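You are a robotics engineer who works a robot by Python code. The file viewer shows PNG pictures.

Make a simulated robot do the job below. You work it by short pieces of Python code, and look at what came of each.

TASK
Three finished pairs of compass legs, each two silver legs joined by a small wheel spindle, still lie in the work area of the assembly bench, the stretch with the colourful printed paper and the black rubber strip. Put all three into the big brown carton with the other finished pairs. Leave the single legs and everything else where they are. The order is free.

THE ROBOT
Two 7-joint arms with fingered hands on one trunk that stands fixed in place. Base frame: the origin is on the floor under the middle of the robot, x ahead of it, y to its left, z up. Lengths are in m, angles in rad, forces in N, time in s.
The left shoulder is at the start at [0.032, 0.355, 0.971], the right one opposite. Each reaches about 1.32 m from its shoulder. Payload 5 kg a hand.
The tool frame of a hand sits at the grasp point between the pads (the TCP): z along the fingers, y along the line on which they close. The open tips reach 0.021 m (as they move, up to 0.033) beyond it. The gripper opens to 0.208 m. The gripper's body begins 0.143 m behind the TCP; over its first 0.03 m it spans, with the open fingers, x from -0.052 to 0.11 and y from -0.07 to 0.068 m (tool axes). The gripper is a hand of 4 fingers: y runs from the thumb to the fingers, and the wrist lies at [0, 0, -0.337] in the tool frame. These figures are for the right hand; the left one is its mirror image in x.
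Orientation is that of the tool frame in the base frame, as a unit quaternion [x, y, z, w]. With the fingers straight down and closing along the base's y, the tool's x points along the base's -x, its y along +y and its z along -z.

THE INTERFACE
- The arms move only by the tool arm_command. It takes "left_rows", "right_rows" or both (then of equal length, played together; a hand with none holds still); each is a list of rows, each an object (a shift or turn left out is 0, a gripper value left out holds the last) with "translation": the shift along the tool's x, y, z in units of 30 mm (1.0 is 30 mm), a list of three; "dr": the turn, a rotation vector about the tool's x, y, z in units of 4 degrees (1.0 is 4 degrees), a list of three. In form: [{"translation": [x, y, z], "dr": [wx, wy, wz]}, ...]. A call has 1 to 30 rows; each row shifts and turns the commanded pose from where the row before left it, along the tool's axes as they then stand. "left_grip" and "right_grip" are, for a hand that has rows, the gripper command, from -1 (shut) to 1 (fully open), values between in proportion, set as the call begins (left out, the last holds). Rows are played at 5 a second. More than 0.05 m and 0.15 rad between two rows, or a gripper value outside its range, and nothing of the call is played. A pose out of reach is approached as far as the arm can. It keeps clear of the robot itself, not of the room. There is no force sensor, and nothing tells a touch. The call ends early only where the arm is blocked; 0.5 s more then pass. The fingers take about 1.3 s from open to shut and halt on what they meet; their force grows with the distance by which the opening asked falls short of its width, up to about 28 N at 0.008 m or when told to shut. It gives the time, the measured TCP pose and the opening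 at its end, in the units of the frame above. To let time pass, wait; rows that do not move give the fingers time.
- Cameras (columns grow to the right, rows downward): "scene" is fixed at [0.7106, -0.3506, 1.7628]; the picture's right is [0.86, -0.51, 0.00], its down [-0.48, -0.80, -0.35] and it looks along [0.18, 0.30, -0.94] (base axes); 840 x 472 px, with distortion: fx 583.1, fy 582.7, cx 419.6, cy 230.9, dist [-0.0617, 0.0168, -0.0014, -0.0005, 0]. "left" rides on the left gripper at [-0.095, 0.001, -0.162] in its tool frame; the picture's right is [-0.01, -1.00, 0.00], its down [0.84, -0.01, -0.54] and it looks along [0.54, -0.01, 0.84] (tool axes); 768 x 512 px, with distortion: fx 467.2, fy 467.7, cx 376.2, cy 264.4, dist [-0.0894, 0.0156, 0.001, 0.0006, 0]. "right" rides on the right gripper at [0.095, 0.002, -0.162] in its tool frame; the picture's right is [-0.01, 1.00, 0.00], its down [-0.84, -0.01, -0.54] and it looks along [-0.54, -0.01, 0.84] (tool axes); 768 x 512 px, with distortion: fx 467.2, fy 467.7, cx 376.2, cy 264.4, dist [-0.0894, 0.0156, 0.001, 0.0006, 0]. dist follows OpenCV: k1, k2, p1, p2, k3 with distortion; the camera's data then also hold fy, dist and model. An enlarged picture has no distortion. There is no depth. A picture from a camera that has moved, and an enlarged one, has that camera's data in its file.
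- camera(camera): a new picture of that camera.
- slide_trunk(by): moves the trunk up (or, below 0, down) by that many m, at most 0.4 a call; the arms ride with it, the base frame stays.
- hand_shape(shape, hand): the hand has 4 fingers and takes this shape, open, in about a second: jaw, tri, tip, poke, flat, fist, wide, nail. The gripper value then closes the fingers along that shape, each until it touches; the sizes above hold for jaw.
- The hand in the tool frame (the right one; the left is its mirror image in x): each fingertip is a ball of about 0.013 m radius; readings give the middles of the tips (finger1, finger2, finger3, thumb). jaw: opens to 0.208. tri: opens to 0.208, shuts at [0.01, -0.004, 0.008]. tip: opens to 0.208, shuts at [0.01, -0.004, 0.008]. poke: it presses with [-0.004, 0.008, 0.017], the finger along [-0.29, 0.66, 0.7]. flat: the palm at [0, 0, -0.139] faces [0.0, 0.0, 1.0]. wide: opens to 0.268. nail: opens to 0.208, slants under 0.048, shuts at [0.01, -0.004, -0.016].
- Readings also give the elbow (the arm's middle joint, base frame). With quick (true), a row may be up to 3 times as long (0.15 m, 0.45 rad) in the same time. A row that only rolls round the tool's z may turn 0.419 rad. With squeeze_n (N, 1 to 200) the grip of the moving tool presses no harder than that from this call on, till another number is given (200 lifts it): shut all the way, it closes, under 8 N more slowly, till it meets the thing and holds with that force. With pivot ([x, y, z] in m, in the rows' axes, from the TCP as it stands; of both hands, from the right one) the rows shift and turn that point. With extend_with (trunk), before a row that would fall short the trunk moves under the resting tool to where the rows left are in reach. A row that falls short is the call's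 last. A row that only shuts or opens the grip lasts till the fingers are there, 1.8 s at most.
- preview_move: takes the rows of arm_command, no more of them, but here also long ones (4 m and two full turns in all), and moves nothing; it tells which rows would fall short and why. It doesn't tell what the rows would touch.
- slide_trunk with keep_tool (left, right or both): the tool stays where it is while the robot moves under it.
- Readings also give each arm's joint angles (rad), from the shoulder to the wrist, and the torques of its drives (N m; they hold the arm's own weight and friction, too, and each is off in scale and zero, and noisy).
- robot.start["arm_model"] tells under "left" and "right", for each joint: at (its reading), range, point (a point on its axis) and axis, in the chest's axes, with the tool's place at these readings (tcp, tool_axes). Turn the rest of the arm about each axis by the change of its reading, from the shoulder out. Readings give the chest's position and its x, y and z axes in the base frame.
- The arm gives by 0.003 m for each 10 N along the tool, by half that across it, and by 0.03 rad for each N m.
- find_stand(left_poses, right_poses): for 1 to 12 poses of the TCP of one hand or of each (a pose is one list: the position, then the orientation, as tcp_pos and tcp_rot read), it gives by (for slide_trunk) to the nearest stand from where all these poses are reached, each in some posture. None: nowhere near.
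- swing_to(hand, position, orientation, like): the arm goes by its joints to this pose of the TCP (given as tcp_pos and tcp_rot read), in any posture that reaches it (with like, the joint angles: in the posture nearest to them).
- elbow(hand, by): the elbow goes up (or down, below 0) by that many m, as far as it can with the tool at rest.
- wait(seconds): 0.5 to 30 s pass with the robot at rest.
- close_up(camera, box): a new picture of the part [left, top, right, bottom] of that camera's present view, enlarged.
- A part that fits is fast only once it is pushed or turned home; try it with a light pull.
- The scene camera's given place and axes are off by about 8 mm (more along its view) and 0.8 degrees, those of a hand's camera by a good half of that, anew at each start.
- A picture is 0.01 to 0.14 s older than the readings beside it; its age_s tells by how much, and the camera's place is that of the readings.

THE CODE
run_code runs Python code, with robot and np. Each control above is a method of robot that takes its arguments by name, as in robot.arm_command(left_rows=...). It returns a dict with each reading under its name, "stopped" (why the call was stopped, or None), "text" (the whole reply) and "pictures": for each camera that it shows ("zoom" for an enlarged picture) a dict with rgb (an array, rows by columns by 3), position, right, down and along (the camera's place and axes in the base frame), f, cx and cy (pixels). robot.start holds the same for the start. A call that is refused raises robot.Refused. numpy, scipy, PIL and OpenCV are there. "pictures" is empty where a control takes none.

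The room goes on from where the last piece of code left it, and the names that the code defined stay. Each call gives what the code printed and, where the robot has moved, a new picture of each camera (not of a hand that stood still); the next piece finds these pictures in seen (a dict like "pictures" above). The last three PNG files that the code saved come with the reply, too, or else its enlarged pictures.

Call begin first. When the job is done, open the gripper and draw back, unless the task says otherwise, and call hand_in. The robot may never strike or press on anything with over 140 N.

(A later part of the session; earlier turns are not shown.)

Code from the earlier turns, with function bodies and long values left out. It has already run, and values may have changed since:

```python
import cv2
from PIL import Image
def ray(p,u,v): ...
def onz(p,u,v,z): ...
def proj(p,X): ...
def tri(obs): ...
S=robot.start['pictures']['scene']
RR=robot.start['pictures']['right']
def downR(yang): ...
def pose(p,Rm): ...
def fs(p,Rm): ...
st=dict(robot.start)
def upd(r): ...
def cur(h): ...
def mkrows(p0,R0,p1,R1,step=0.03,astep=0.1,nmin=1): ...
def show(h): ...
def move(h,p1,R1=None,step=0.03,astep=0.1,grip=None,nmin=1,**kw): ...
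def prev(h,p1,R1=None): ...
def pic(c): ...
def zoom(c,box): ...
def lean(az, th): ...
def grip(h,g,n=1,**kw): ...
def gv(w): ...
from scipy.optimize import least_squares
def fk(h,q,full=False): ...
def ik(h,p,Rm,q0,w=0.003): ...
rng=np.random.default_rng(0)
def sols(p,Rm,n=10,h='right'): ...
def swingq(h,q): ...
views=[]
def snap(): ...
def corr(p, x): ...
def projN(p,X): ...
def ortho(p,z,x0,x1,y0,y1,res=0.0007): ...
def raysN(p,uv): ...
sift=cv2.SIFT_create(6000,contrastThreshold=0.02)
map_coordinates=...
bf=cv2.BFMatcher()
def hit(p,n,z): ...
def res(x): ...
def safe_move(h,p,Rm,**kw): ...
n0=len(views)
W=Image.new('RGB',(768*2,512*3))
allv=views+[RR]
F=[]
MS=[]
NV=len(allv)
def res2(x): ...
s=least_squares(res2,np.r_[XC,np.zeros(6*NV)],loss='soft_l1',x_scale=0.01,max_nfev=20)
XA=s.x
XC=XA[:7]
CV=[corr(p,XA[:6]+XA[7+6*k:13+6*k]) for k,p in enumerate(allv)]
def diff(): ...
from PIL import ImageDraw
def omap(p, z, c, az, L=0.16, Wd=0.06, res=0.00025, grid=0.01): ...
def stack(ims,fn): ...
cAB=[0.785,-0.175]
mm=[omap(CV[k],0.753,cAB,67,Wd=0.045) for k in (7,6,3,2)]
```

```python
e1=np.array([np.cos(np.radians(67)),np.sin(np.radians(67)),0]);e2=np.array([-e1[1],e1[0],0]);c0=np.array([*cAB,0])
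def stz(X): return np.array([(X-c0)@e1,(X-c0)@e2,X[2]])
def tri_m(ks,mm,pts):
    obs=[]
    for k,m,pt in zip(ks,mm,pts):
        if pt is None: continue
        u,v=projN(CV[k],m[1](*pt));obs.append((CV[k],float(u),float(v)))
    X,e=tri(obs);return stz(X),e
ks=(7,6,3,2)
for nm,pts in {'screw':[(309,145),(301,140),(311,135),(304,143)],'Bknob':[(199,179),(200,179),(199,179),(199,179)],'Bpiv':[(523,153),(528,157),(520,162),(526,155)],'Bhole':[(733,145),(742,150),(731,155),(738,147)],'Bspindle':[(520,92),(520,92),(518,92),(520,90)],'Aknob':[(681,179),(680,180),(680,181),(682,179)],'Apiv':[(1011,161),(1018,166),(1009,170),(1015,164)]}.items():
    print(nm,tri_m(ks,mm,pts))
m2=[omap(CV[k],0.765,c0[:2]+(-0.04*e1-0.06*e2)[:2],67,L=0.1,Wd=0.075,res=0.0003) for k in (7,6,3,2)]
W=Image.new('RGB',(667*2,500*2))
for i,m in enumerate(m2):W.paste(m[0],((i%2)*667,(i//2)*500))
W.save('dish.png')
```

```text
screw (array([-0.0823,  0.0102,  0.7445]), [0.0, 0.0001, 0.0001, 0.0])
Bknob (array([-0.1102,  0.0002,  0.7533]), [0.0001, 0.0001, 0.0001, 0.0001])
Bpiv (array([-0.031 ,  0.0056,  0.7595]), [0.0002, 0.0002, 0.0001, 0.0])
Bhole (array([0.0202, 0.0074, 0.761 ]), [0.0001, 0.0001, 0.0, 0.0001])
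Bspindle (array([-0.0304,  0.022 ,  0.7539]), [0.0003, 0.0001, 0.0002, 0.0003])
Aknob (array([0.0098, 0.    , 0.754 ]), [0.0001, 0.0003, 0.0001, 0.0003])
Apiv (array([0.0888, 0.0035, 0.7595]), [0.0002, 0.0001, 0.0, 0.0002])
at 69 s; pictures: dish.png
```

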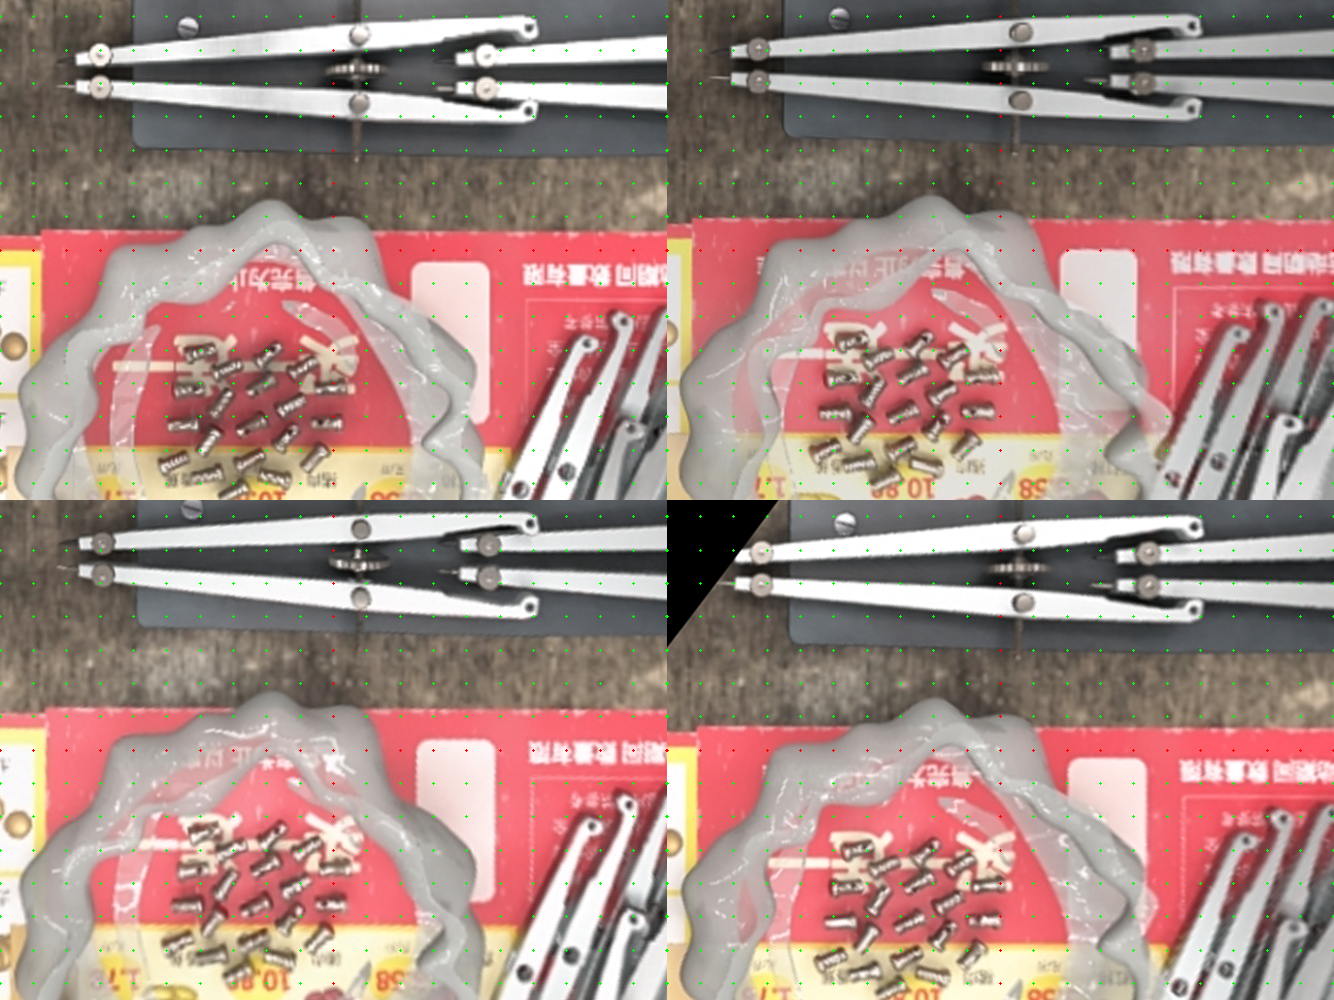

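```python
ims=[]
for sh in ['tip','jaw']:
    upd(robot.hand_shape(shape=sh,hand='right'))
    grip('right',gv(0.04));ims.append(Image.fromarray(pic('right')['rgb']))
    grip('right',gv(0.02));ims.append(Image.fromarray(pic('right')['rgb']))
W=Image.new('RGB',(768*2,512*2))
for i,m in enumerate(ims):W.paste(m,((i%2)*768,(i//2)*512))
W.save('shapes.png')
```

```text
open 0.0414 [[0.0285, 0.0317, 0.0085], [-0.0292, 0.032, 0.0084], [-0.0288, -0.0322, 0.0082], [0.0291, -0.0343, 0.0086]] None
open 0.0183 [[0.0294, 0.021, 0.0074], [-0.0294, 0.0209, 0.0077], [-0.0299, -0.0199, 0.0077], [0.0285, -0.0222, 0.008]] None
open 0.036 [[0.029, 0.0236, 0.0061], [-0.0292, 0.0238, 0.0069], [-0.0288, -0.0238, 0.0059], [0.0288, -0.0276, 0.0073]] None
open 0.0193 [[0.0291, 0.02, 0.0078], [-0.0288, 0.0187, 0.008], [-0.0292, -0.0208, 0.0079], [0.0282, -0.0207, 0.0069]] None
at 80 s; pictures: scene, right, shapes.png
```

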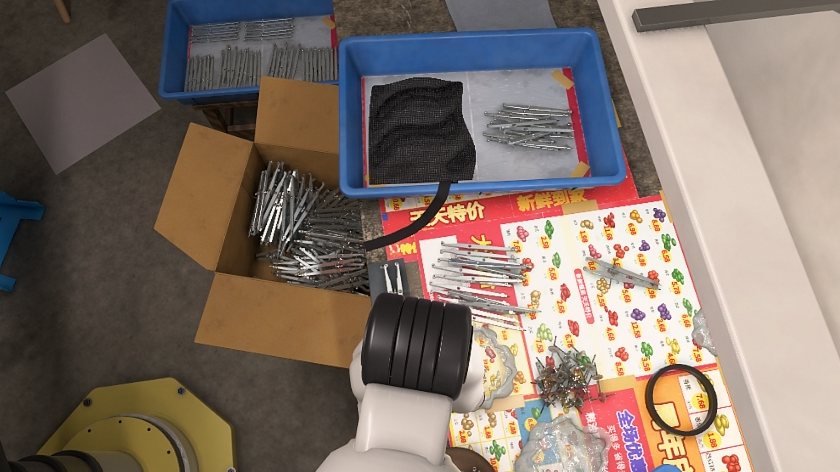

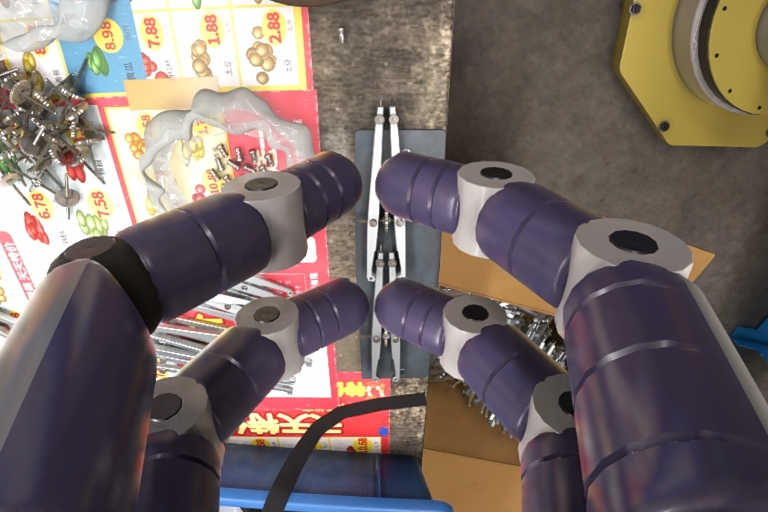

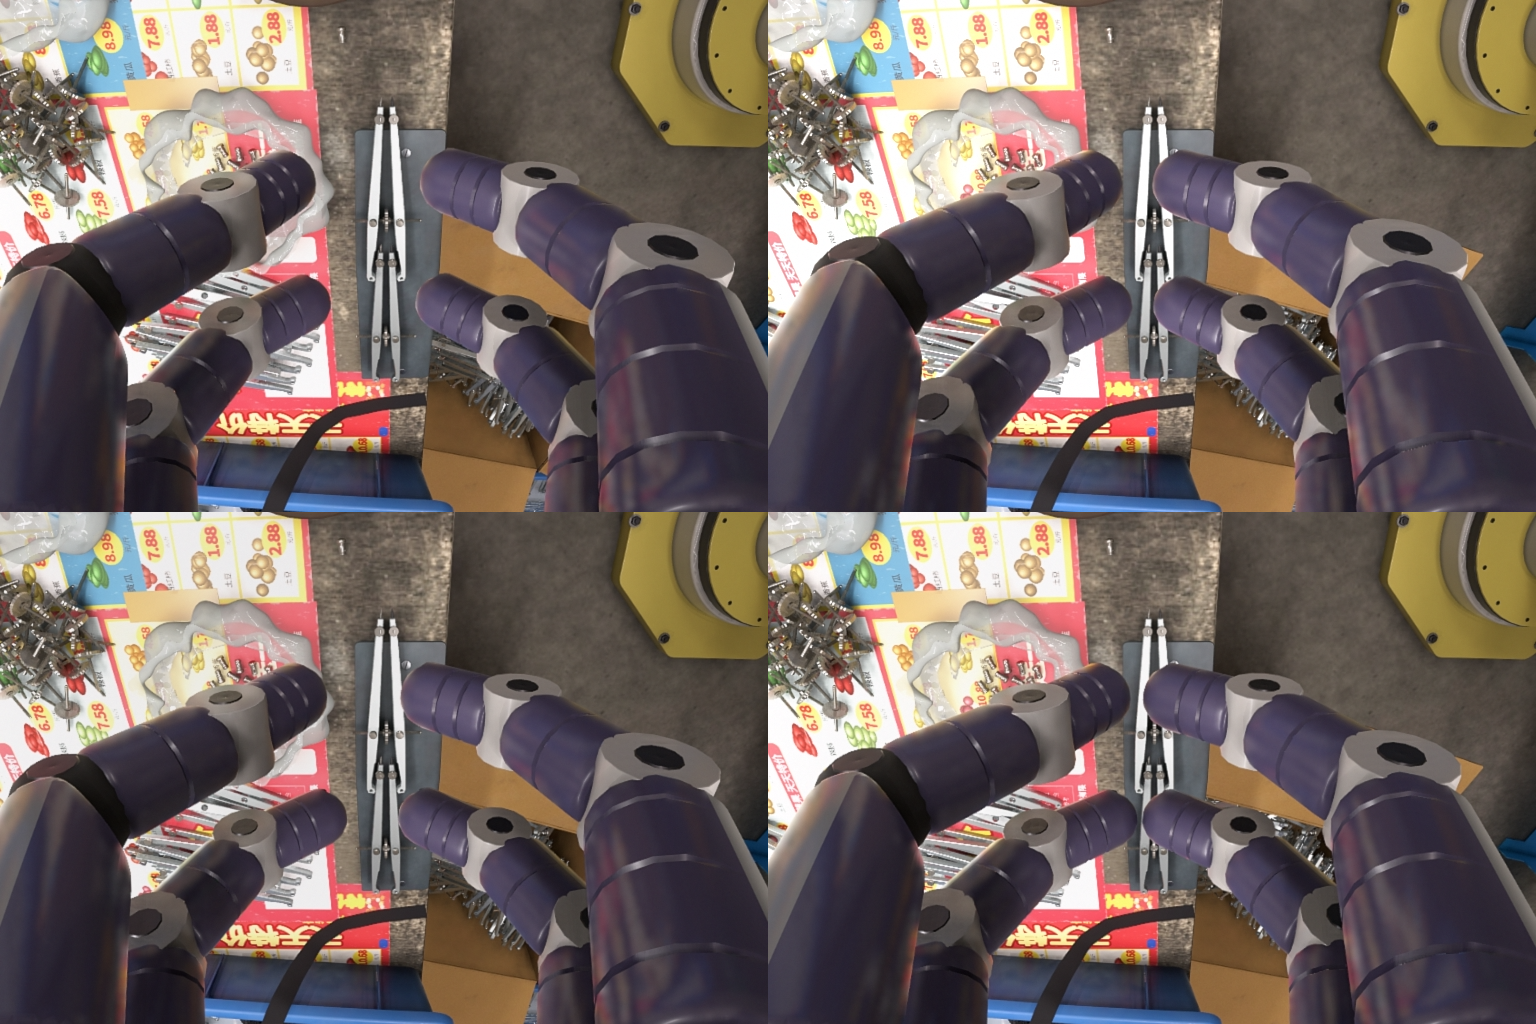

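```python
upd(robot.hand_shape(shape='tip',hand='right'))
grip('right',gv(0.04),n=5);r=upd(robot.wait(seconds=1));print(r['right_opening'],r['right_fingertips'])
def toolcam(p):
    q=dict(p);al=np.array([-0.5387,-0.0068,0.8425]);
    Ms=[];ps=[]
    for v in views:
        P,Rm=v['tcp'];Ms.append(Rm.inv().apply(np.array([v['right'],v['down'],v['along']])));ps.append(Rm.inv().apply(v['position']-P))
    M=np.mean(Ms,0);q['right'],q['down'],q['along']=M;q['position']=np.mean(ps,0);return corr(q,XC)
p=pic('right');TC=toolcam(p);print(TC['position'],TC['along'],TC['right'])
def sph(c,r=0.013):
    c=np.array(c);d=c-TC['position'];D=np.linalg.norm(d);d/=D
    a=np.cross(d,[0,1,0]);a/=np.linalg.norm(a);b=np.cross(d,a);th=np.linspace(0,2*np.pi,40)
    return c-d*r*r/D+r*np.sqrt(1-r*r/D/D)*(np.cos(th)[:,None]*a+np.sin(th)[:,None]*b)
z=zoom('right',[170,120,590,400]);tz=toolcam(z)
im=Image.fromarray(z['rgb']);d=ImageDraw.Draw(im)
for c in st['right_fingertips']:
    u,v=projN(tz,sph(c));d.line(list(zip(u,v)),fill=(0,255,0))
im.save('tips.png')
def pairtri(a,b):
    T2=dict(TC);T2['position']=TC['position']+np.array([0.058,0,0]);return tri([(TC,*a),(T2,*b)])
print('tip',pairtri((218,184),(231,315)),pairtri((538,173),(515,312)))
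print('nail',pairtri((165,188),(203,332)),pairtri((574,186),(543,331)))
```

```text
open 0.04 [[0.0282, 0.0331, 0.0083], [-0.0284, 0.032, 0.0074], [-0.0279, -0.0332, 0.0083], [0.0285, -0.0328, 0.0076]] None
0.04 [[0.0282, 0.0331, 0.0083], [-0.0284, 0.032, 0.0074], [-0.0279, -0.0332, 0.0083], [0.0285, -0.0328, 0.0076]]
[ 0.0993  0.0032 -0.1647] [-0.5328 -0.0081  0.8462] [-0.0104  0.9999  0.003 ]
tip (array([ 0.0371, -0.0565, -0.0121]), [0.0026, 0.0026]) (array([ 0.0429,  0.0563, -0.019 ]), [0.0004, 0.0004])
nail (array([ 0.0444, -0.0634, -0.0321]), [0.0, 0.0]) (array([ 0.0435,  0.0638, -0.0314]), [0.0003, 0.0003])
at 86 s; pictures: scene, right, tips.png
```

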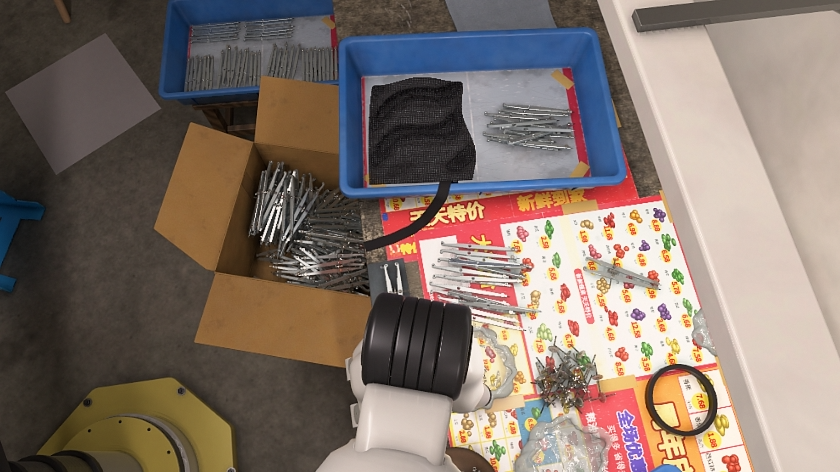

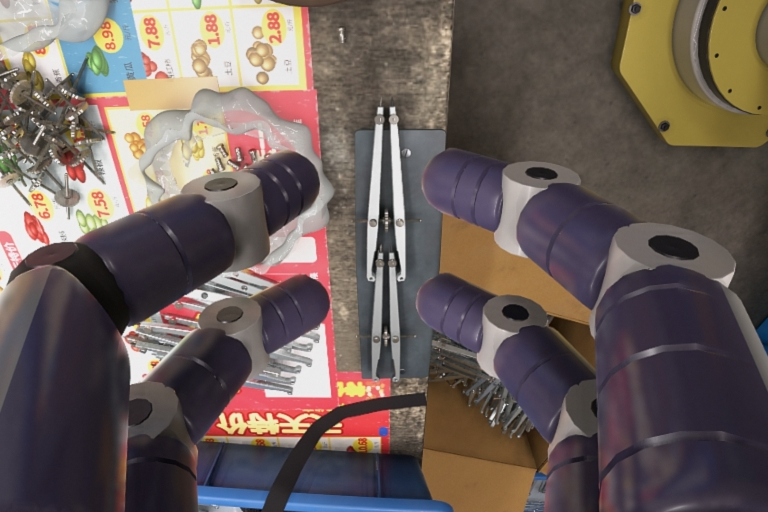

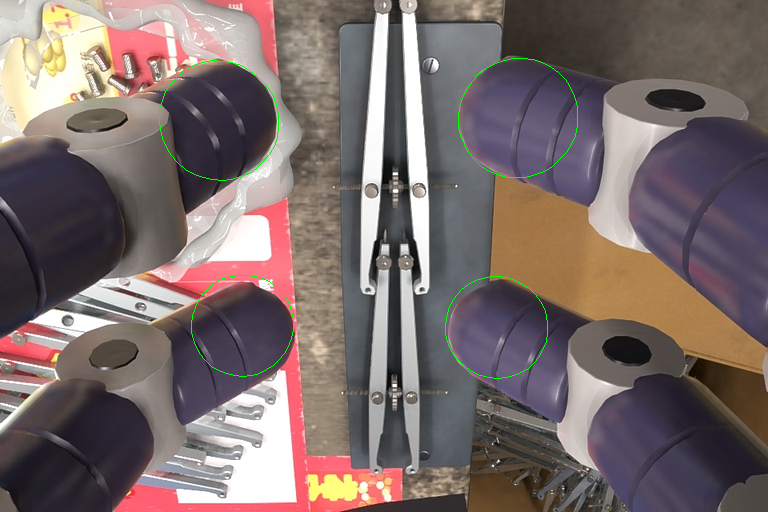

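```python
def P_(s,t,z): return c0+s*e1+t*e2+np.array([0,0,z])
print('strap',tri([(CV[6],417,411),(CV[1],1168-768,369),(CV[0],423,380)]),stz(tri([(CV[6],417,411),(CV[1],1168-768,369),(CV[0],423,380)])[0]))
RA=downR(156.6)
grip('right',gv(0.042),n=4)
move('right',P_(0.098,-0.0056,0.85),RA)
move('right',P_(0.098,-0.0056,0.80),RA,step=0.015)
upd(robot.wait(seconds=0.5));print(stz(cur('right')[0]))
def tipsw(h='right'):
    P,Rm=cur(h);return P+Rm.apply(np.array(st[h+'_fingertips']))
def overlay(zs,box=[200,90,560,370],fn='ov.png'):
    z=corr(zoom('right',box),XC);im=Image.fromarray(z['rgb']);d=ImageDraw.Draw(im);th=np.linspace(0,2*np.pi,40)
    for c in tipsw():
        P=np.c_[c[0]+0.013*np.cos(th),c[1]+0.013*np.sin(th),np.full(40,zs)];u,v=projN(z,P);d.line(list(zip(u,v)),fill=(0,255,0))
    im.save(fn);return z
print([stz(t) for t in tipsw()])
zA=overlay(0.755)
```

```text
strap (array([0.8264, 0.0141, 0.7422]), [0.001, 0.0008, 0.0002]) [0.1903 0.0358 0.7422]
open 0.0414 [[0.0282, 0.0331, 0.0083], [-0.0287, 0.0335, 0.0084], [-0.0288, -0.0333, 0.0089], [0.0295, -0.034, 0.0078]] None
right t 88.4 p [ 0.8318 -0.0874  0.8478] yaz 156.3 z [-0.0028 -0.0066 -1.    ] open 0.0413 elbow [0.5037, -0.423, 1.1583] q [2.007, 0.201, -1.826, 1.115, -1.155, 1.6, 1.283] stopped None
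right t 89.6 p [ 0.826  -0.0875  0.7999] yaz 156.7 z [ 0.0083 -0.0017 -1.    ] open 0.0413 elbow [0.507, -0.4367, 1.1433] q [1.969, 0.232, -1.84, 1.194, -1.192, 1.529, 1.312] stopped None
[ 0.0967 -0.0035  0.8003]
[array([0.0687, 0.0297, 0.7916]), array([0.1256, 0.0298, 0.7918]), array([ 0.1249, -0.0372,  0.7911]), array([ 0.0671, -0.0374,  0.7926])]
at 90 s; pictures: scene, right, ov.png
```

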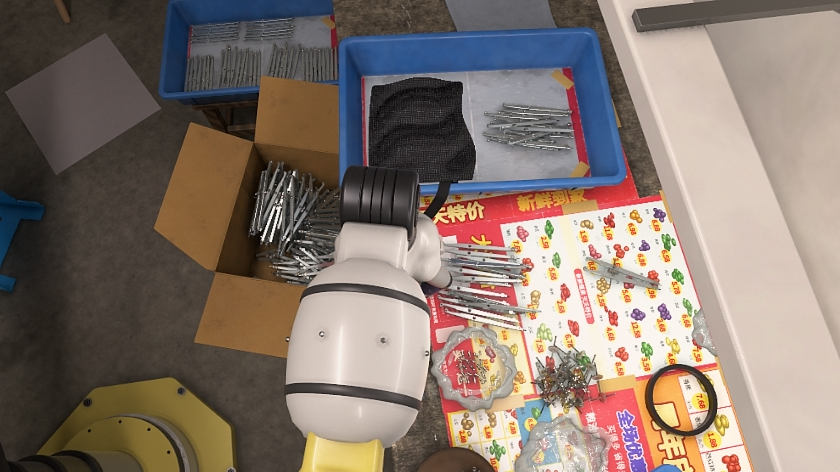

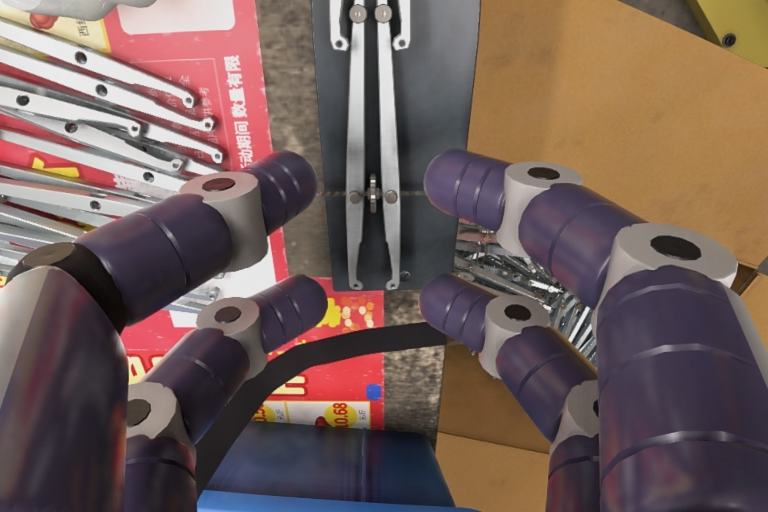

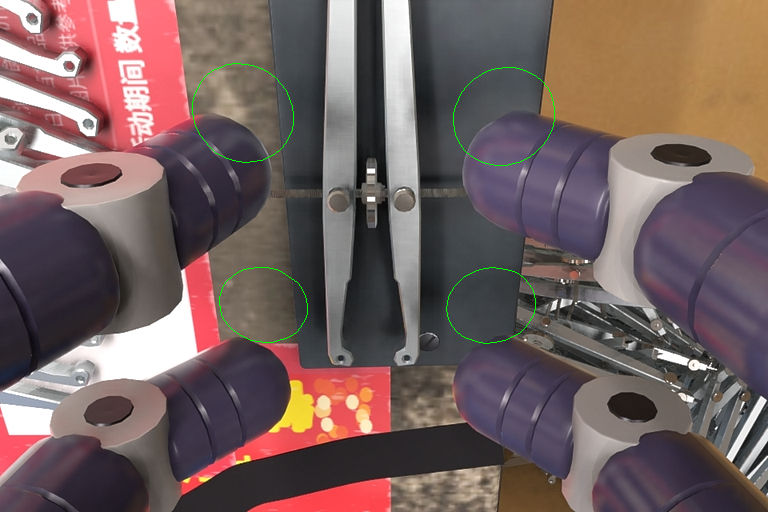

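```python
for nm,u,v,z in[('pivR',404,200,0.7595),('pivL',338,201,0.7595),('screw',428,341,0.7445),('holeR',405,358,0.761),('holeL',341,358,0.761)]:print(nm,stz(onz(zA,u,v,z)))
print(tri_m((6,3,2),mm[1:],[(1184,136),(1196,131),(1187,137)]))
def rel(h,d,rv=None,n=1,grip=None,**kw):
    # world-frame shift d, in n rows
    P,Rm=cur(h);t=Rm.inv().apply(np.array(d,float))/n/0.03
    row={'translation':[float(a) for a in t]}
    if rv is not None: row['dr']=[float(a) for a in np.degrees(Rm.inv().apply(rv))/n/4]
    a={h+'_rows':[row]*n}
    if grip is not None:a[h+'_grip']=float(grip)
    r=upd(robot.arm_command(**a,**kw))
    if r['stopped']:print('STOPPED',r['text'])
    P,Rm=cur(h);print('tcp',P,'stz',stz(P),'z',Rm.as_matrix()[:,2],'open',st[h+'_opening'],'tq',st[h+'_joint torques']);return r
d=P_(0.098,-0.0056,0.774)-cur('right')[0]
rel('right',d,n=4);upd(robot.wait(seconds=0.5));print([stz(t) for t in tipsw()])
zA=overlay(0.755)
```

```text
pivR [0.0894 0.004  0.7595]
pivL [ 0.0895 -0.0136  0.7595]
screw [0.1448 0.0121 0.7445]
holeR [0.1397 0.0045 0.761 ]
holeL [ 0.1396 -0.0146  0.761 ]
(array([0.1437, 0.0114, 0.7456]), [0.0002, 0.0003, 0.0004])
tcp [ 0.8288 -0.0881  0.7745] stz [ 0.0971 -0.0064  0.7745] z [ 0.0089  0.0011 -1.    ] open 0.0413 tq [65.62, -1.69, 25.0, -13.27, 0.25, -0.11, 0.23]
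[array([0.0691, 0.0263, 0.7655]), array([0.126 , 0.0265, 0.7657]), array([ 0.1253, -0.0405,  0.765 ]), array([ 0.0675, -0.0407,  0.7665])]
at 92 s; pictures: scene, right, ov.png
```

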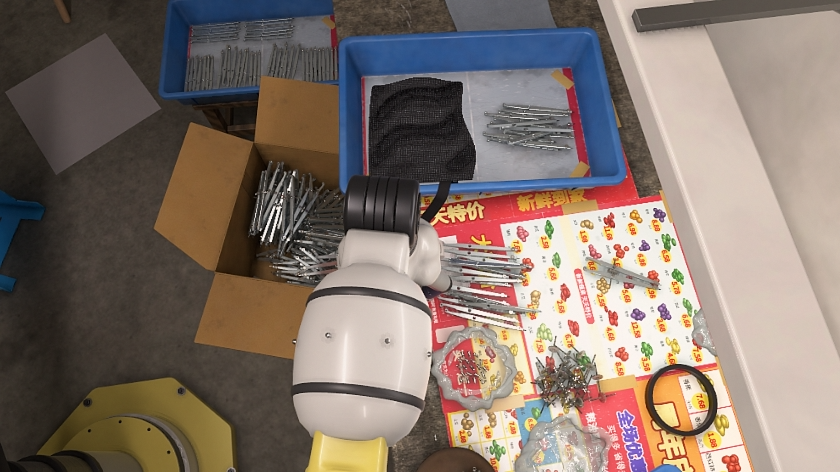

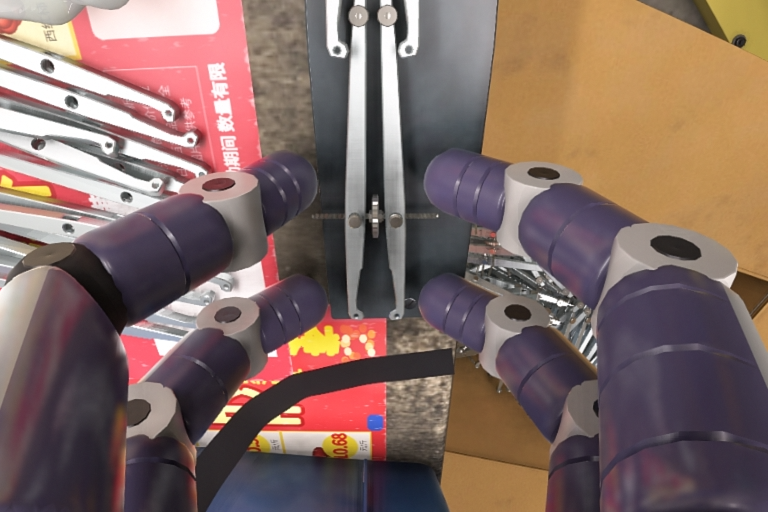

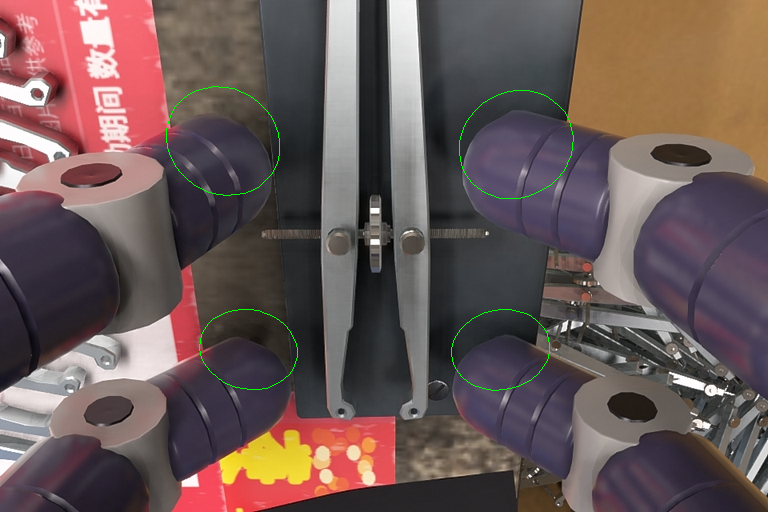

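```python
rel('right',0.001*e2+np.array([0,0,-0.0072]),n=3);upd(robot.wait(seconds=0.5));print([stz(t) for t in tipsw()])
r=grip('right',-1,n=1,squeeze_n=7);r=upd(robot.wait(seconds=1.0));print(r['right_opening'],[stz(t) for t in tipsw()])
zA=overlay(0.755,box=[160,0,600,380])
```

```text
tcp [ 0.828  -0.0872  0.7669] stz [ 0.0976 -0.0053  0.7669] z [ 0.0083 -0.0017 -1.    ] open 0.0413 tq [65.92, -1.95, 25.55, -13.28, 0.39, 0.01, 0.27]
[array([0.0696, 0.0279, 0.7585]), array([0.1265, 0.028 , 0.7587]), array([ 0.1258, -0.039 ,  0.758 ]), array([ 0.068 , -0.0392,  0.7595])]
open 0.0208 [[0.0287, 0.0205, 0.0086], [-0.0294, 0.0229, 0.0077], [-0.0296, -0.0247, 0.0094], [0.0294, -0.0196, 0.0059]] None
0.0202 [array([0.0698, 0.0153, 0.7585]), array([0.1279, 0.0174, 0.7593]), array([ 0.1279, -0.0302,  0.758 ]), array([ 0.0689, -0.0248,  0.7614])]
at 96 s; pictures: scene, right, ov.png
```

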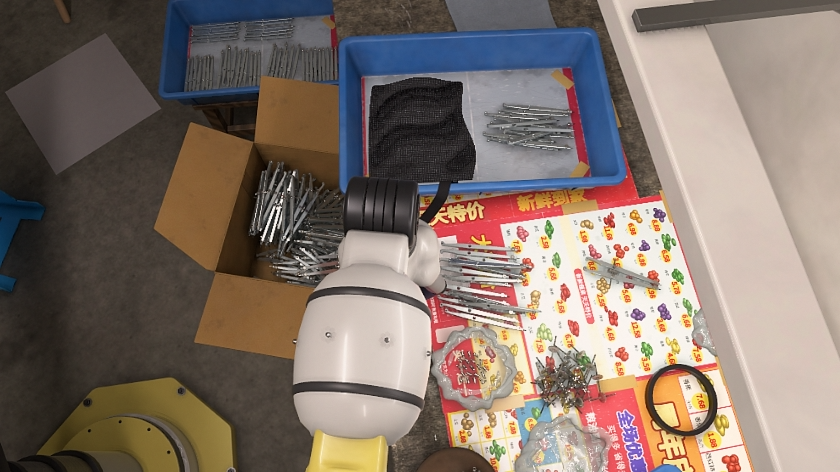

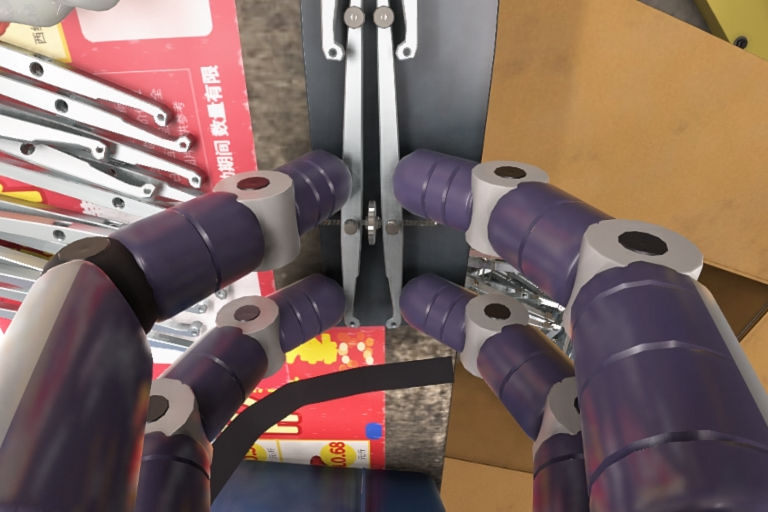

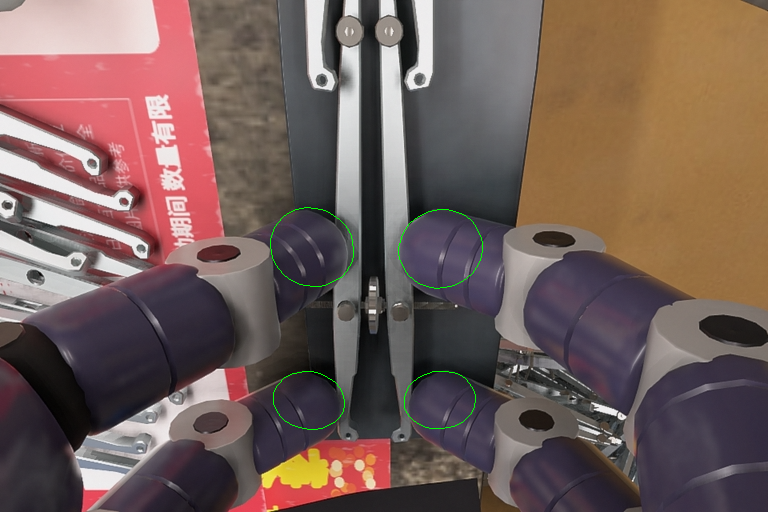

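```python
rel('right',0.022*e1+np.array([0,0,0.0015]),n=6);r=upd(robot.wait(seconds=0.5));print(r['right_opening'],r['right_fingertips'])
zA=overlay(0.755,box=[140,0,620,400])
```

```text
tcp [ 0.837  -0.0659  0.7688] stz [ 0.1207 -0.0052  0.7688] z [ 0.0066 -0.0028 -1.    ] open 0.0199 tq [65.94, -1.85, 24.1, -12.35, 0.37, -0.38, 0.32]
0.0182 [[0.0295, 0.0161, 0.0061], [-0.029, 0.0195, 0.007], [-0.0292, -0.0201, 0.0064], [0.029, -0.0171, 0.0072]]
at 98 s; pictures: scene, right, ov.png
```

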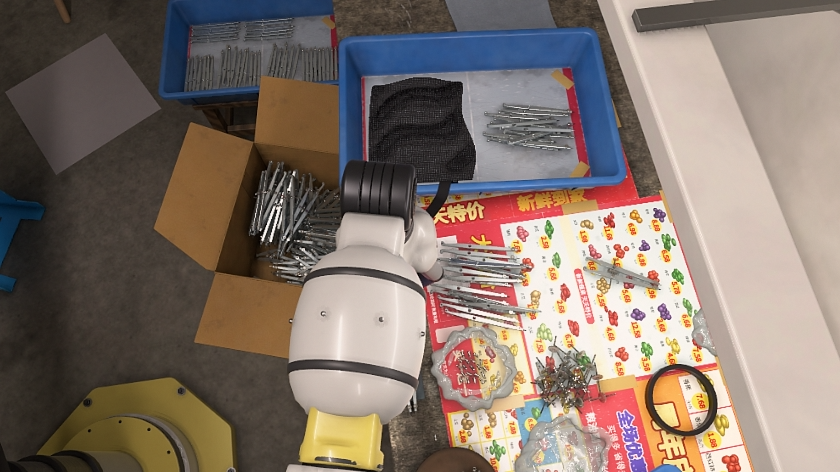

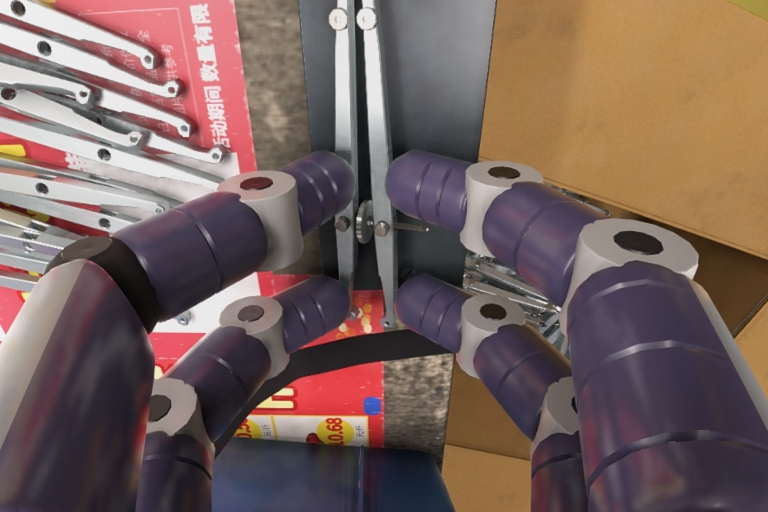

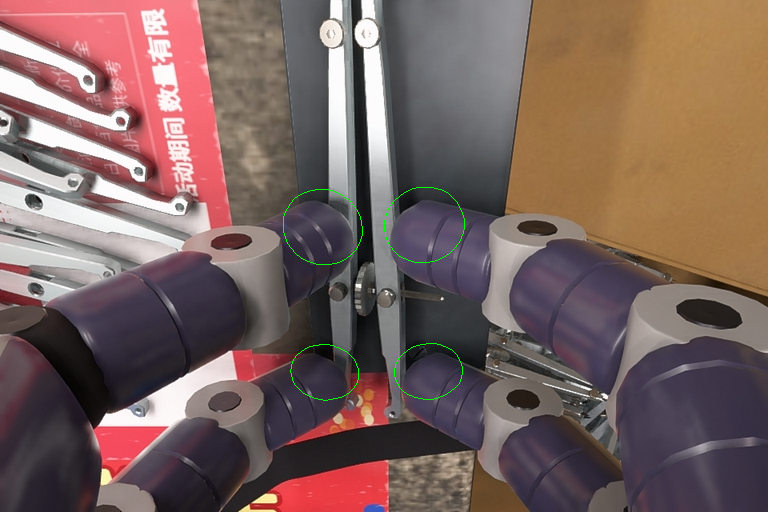

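```python
rel('right',[0,0,-0.0015],n=1)
grip('right',gv(0.03),n=3)
grip('right',gv(0.044),n=3);upd(robot.wait(seconds=0.5))
rel('right',[0,0,0.035],n=4);upd(robot.wait(seconds=0.5))
pA=corr(pic('right'),XC)
zA=overlay(0.755,box=[140,0,620,400])
m=omap(pA,0.755,P_(0.09,-0.02,0),67,L=0.13,Wd=0.07,res=0.00025);m[0].save('m.png')
```

```text
tcp [ 0.8352 -0.0666  0.7688] stz [ 0.1194 -0.0039  0.7688] z [ 0.0117  0.0005 -0.9999] open 0.017 tq [63.15, -1.8, 22.14, -11.85, 0.43, -0.19, 0.3]
open 0.0294 [[0.0288, 0.0276, 0.0076], [-0.0288, 0.0279, 0.0085], [-0.029, -0.0279, 0.0083], [0.0295, -0.0277, 0.0093]] None
open 0.0439 [[0.0293, 0.0362, 0.0078], [-0.029, 0.034, 0.0078], [-0.0295, -0.0357, 0.0071], [0.0291, -0.0349, 0.0087]] None
tcp [ 0.8372 -0.0666  0.802 ] stz [ 0.1202 -0.0057  0.802 ] z [ 0.0061  0.0016 -1.    ] open 0.0441 tq [65.8, -1.78, 23.81, -13.38, 0.29, -0.02, 0.26]
at 103 s; pictures: scene, right, ov.png, m.png
```

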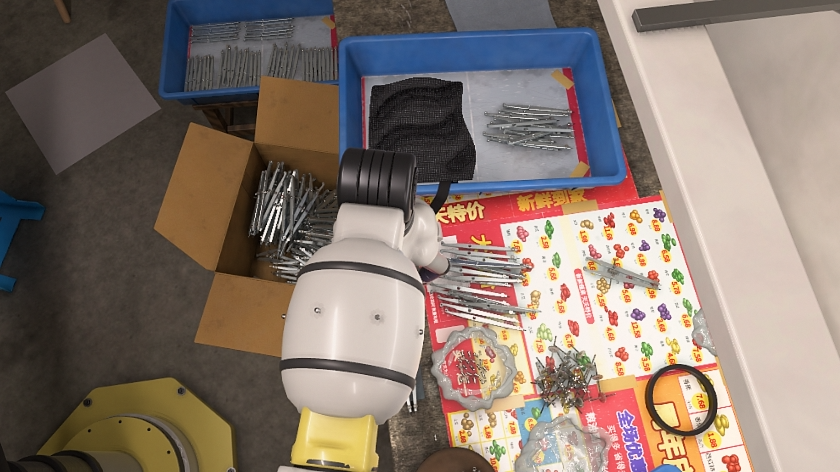

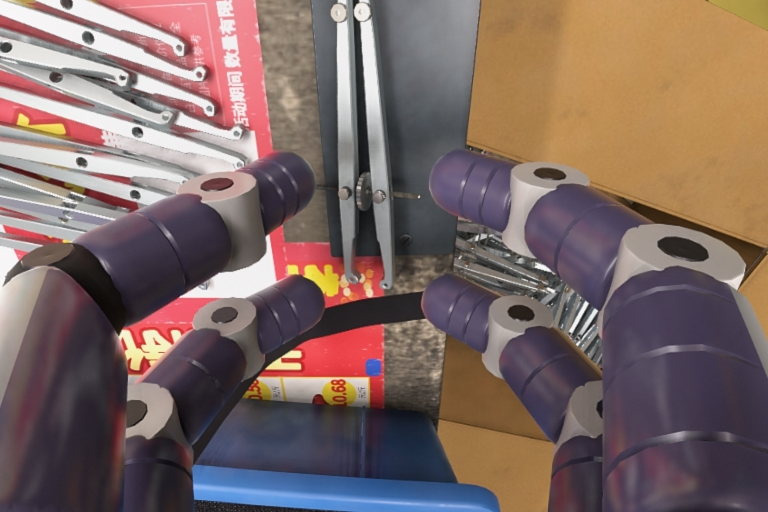

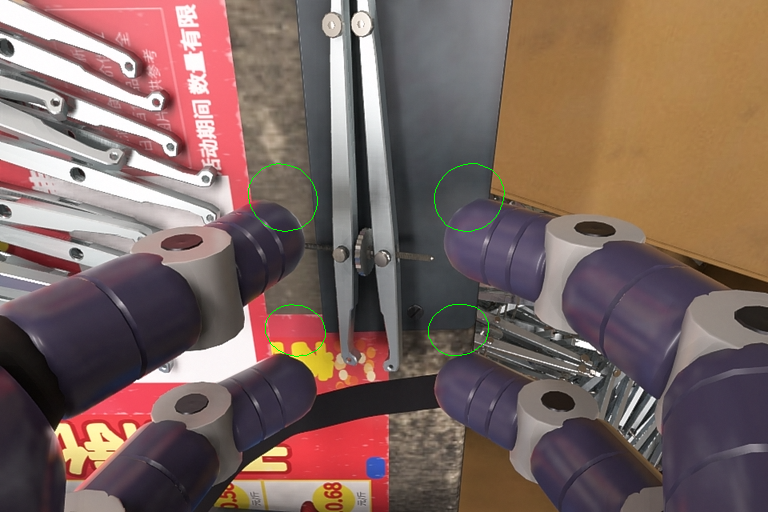

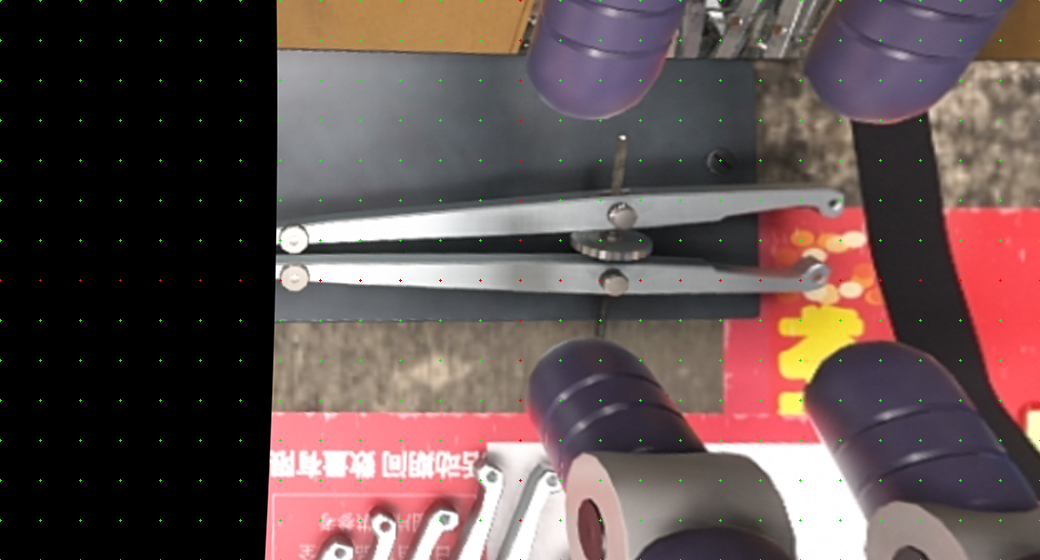

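```python
cc=P_(0.07,-0.085,0)
m3=[omap(p,0.748,cc,67,L=0.08,Wd=0.035,res=0.0002) for p in (pA,CV[3],CV[7])]
stack([m[0] for m in m3],'m.png')
upd(robot.hand_shape(shape='nail',hand='right'));show('right')
```

```text
right t 104.3 p [ 0.8373 -0.0667  0.8021] yaz 156.7 z [ 0.0061  0.0016 -1.    ] open 0.1935 elbow [0.5127, -0.412, 1.1376] q [1.963, 0.182, -1.843, 1.129, -1.182, 1.532, 1.299] stopped None
at 104 s; pictures: scene, right, m.png
```

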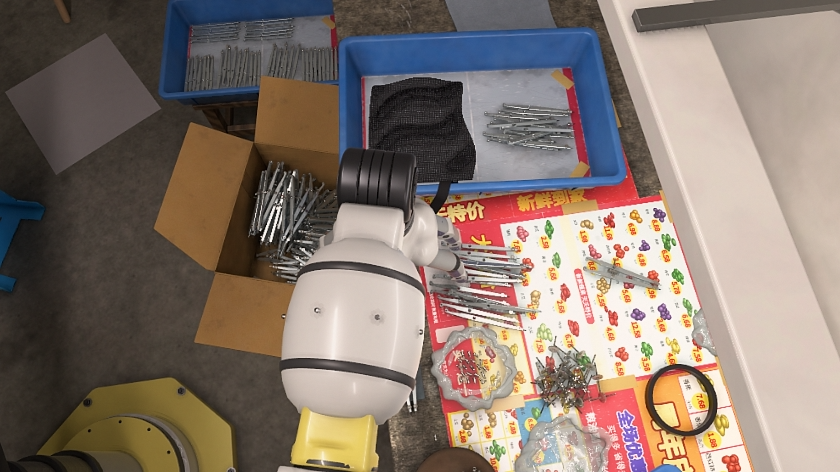

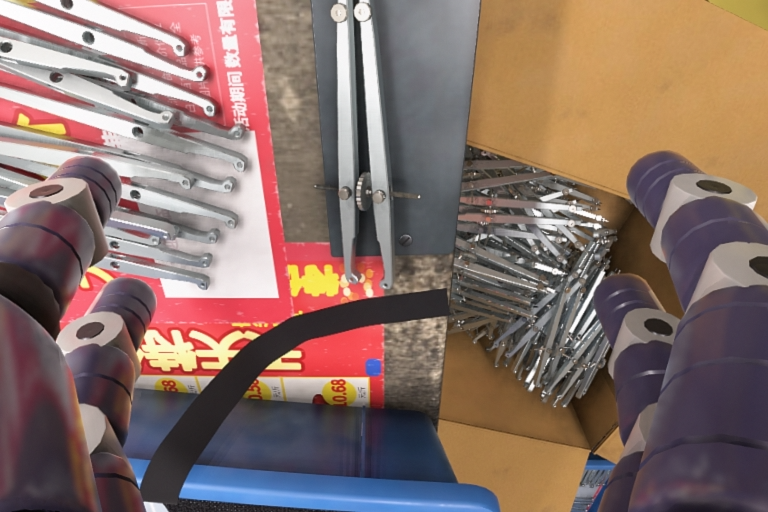

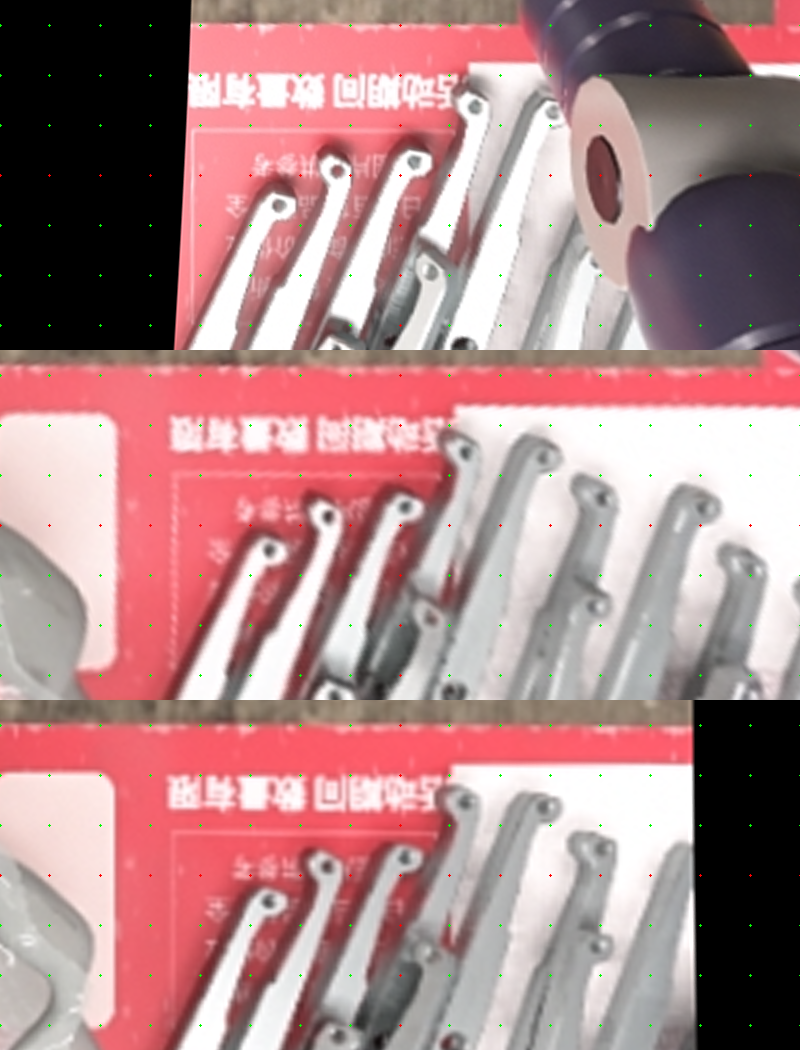

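```python
grip('right',gv(0.038),n=8,squeeze_n=200);upd(robot.wait(seconds=0.5))
def yaz(h='right'):
    M=cur(h)[1].as_matrix();return np.degrees(np.arctan2(M[1,1],M[0,1]))
def goto(p,Rm,n=4,**kw):
    P,R0=cur('right');return move('right',p,Rm,nmin=n,**kw)
goto(P_(0.108,-0.011,0.775),downR(159));upd(robot.wait(seconds=0.5));print(stz(cur('right')[0]))
d=P_(0.108,-0.011,0.752)-cur('right')[0]
rel('right',d,n=4);upd(robot.wait(seconds=0.5));print([stz(t) for t in tipsw()])
zA=overlay(0.755,box=[140,0,620,400])
```

```text
open 0.0377 [[0.0289, 0.0311, -0.0157], [-0.0299, 0.0315, -0.0154], [-0.0289, -0.0324, -0.0159], [0.029, -0.0316, -0.0147]] None
right t 110.6 p [ 0.8359 -0.0796  0.775 ] yaz 159.2 z [ 0.0022  0.0039 -1.    ] open 0.0377 elbow [0.5157, -0.4248, 1.1268] q [1.936, 0.209, -1.85, 1.159, -1.199, 1.508, 1.258] stopped None
[ 0.1076 -0.0096  0.7749]
tcp [ 0.8378 -0.0787  0.7518] stz [ 0.1093 -0.011   0.7518] z [ 0.0022  0.0039 -1.    ] open 0.0377 tq [67.01, -1.83, 25.3, -12.42, 0.32, -0.08, 0.32]
[array([0.0793, 0.0192, 0.7679]), array([0.138 , 0.0217, 0.7678]), array([ 0.1393, -0.0422,  0.7683]), array([ 0.0814, -0.0435,  0.7669])]
at 113 s; pictures: scene, right, ov.png
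```

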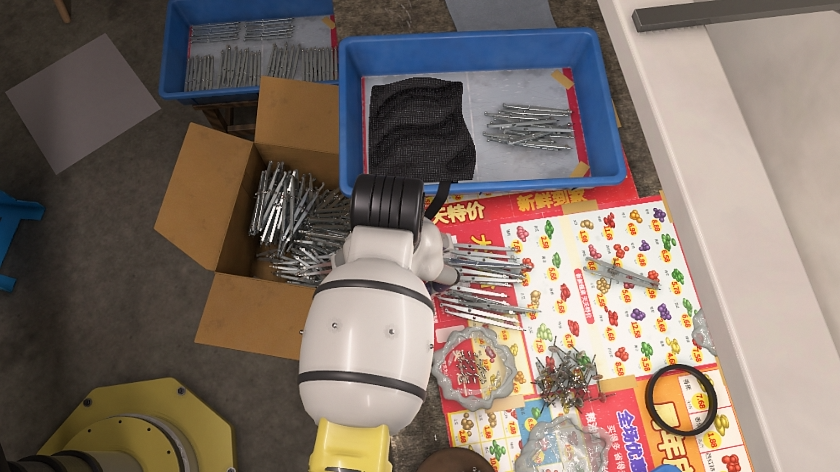

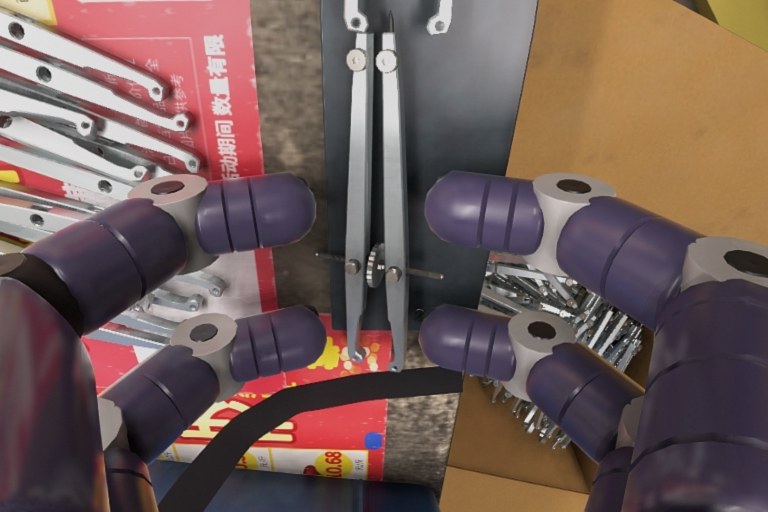

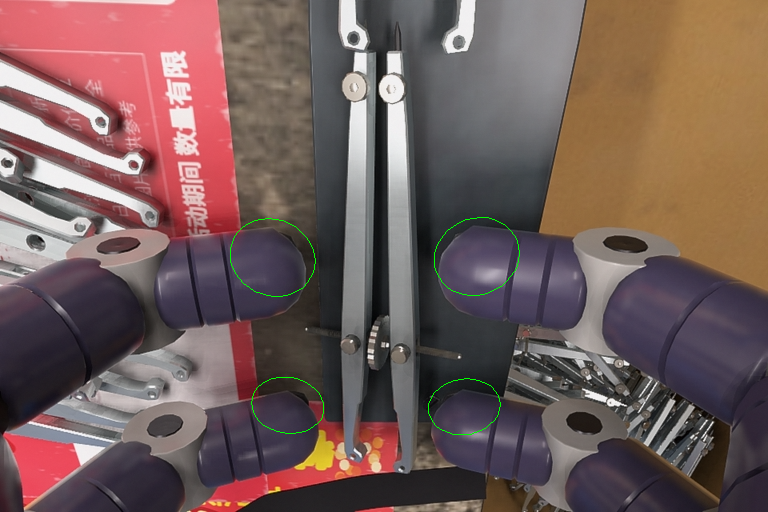

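```python
def probe(dz,n=1):
    r=rel('right',[0,0,-dz],n=n);print('   tips',np.round(np.array(r['right_fingertips'])[:,1:].ravel()*1000,1),'wz',np.round(tipsw()[:,2],4));return r
probe(0.006,2)
for i in range(3): probe(0.0015)
zA=overlay(0.755,box=[220,140,530,400])
```

```text
tcp [ 0.8376 -0.0804  0.7447] stz [ 0.1076 -0.0115  0.7447] z [ 0.0022  0.0039 -1.    ] open 0.0377 tq [66.99, -1.77, 24.94, -12.76, 0.26, -0.06, 0.35]
   tips [ 31.1 -15.7  31.5 -15.4 -32.4 -15.9 -31.6 -14.7] wz [0.7603 0.7602 0.7607 0.7593]
tcp [ 0.8385 -0.0788  0.7433] stz [ 0.1095 -0.0117  0.7433] z [ 0.0022  0.0039 -1.    ] open 0.0377 tq [65.9, -1.83, 25.16, -13.22, 0.32, -0.13, 0.33]
   tips [ 31.1 -15.7  31.5 -15.4 -32.4 -15.9 -31.6 -14.7] wz [0.7589 0.7588 0.7593 0.7579]
tcp [ 0.8376 -0.0808  0.7408] stz [ 0.1073 -0.0116  0.7408] z [ 0.0022  0.0039 -1.    ] open 0.0377 tq [66.69, -2.32, 24.97, -12.95, 0.41, 0.0, 0.22]
   tips [ 31.1 -15.7  31.5 -15.4 -32.4 -15.9 -31.6 -14.7] wz [0.7564 0.7563 0.7568 0.7554]
tcp [ 0.838  -0.079   0.7416] stz [ 0.1091 -0.0113  0.7416] z [ 0.0022  0.0039 -1.    ] open 0.0377 tq [66.63, -1.9, 24.79, -12.36, 0.28, -0.08, 0.38]
   tips [ 31.1 -15.7  31.5 -15.4 -32.4 -15.9 -31.6 -14.7] wz [0.7572 0.7571 0.7576 0.7562]
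at 115 s; pictures: scene, right, ov.png
```

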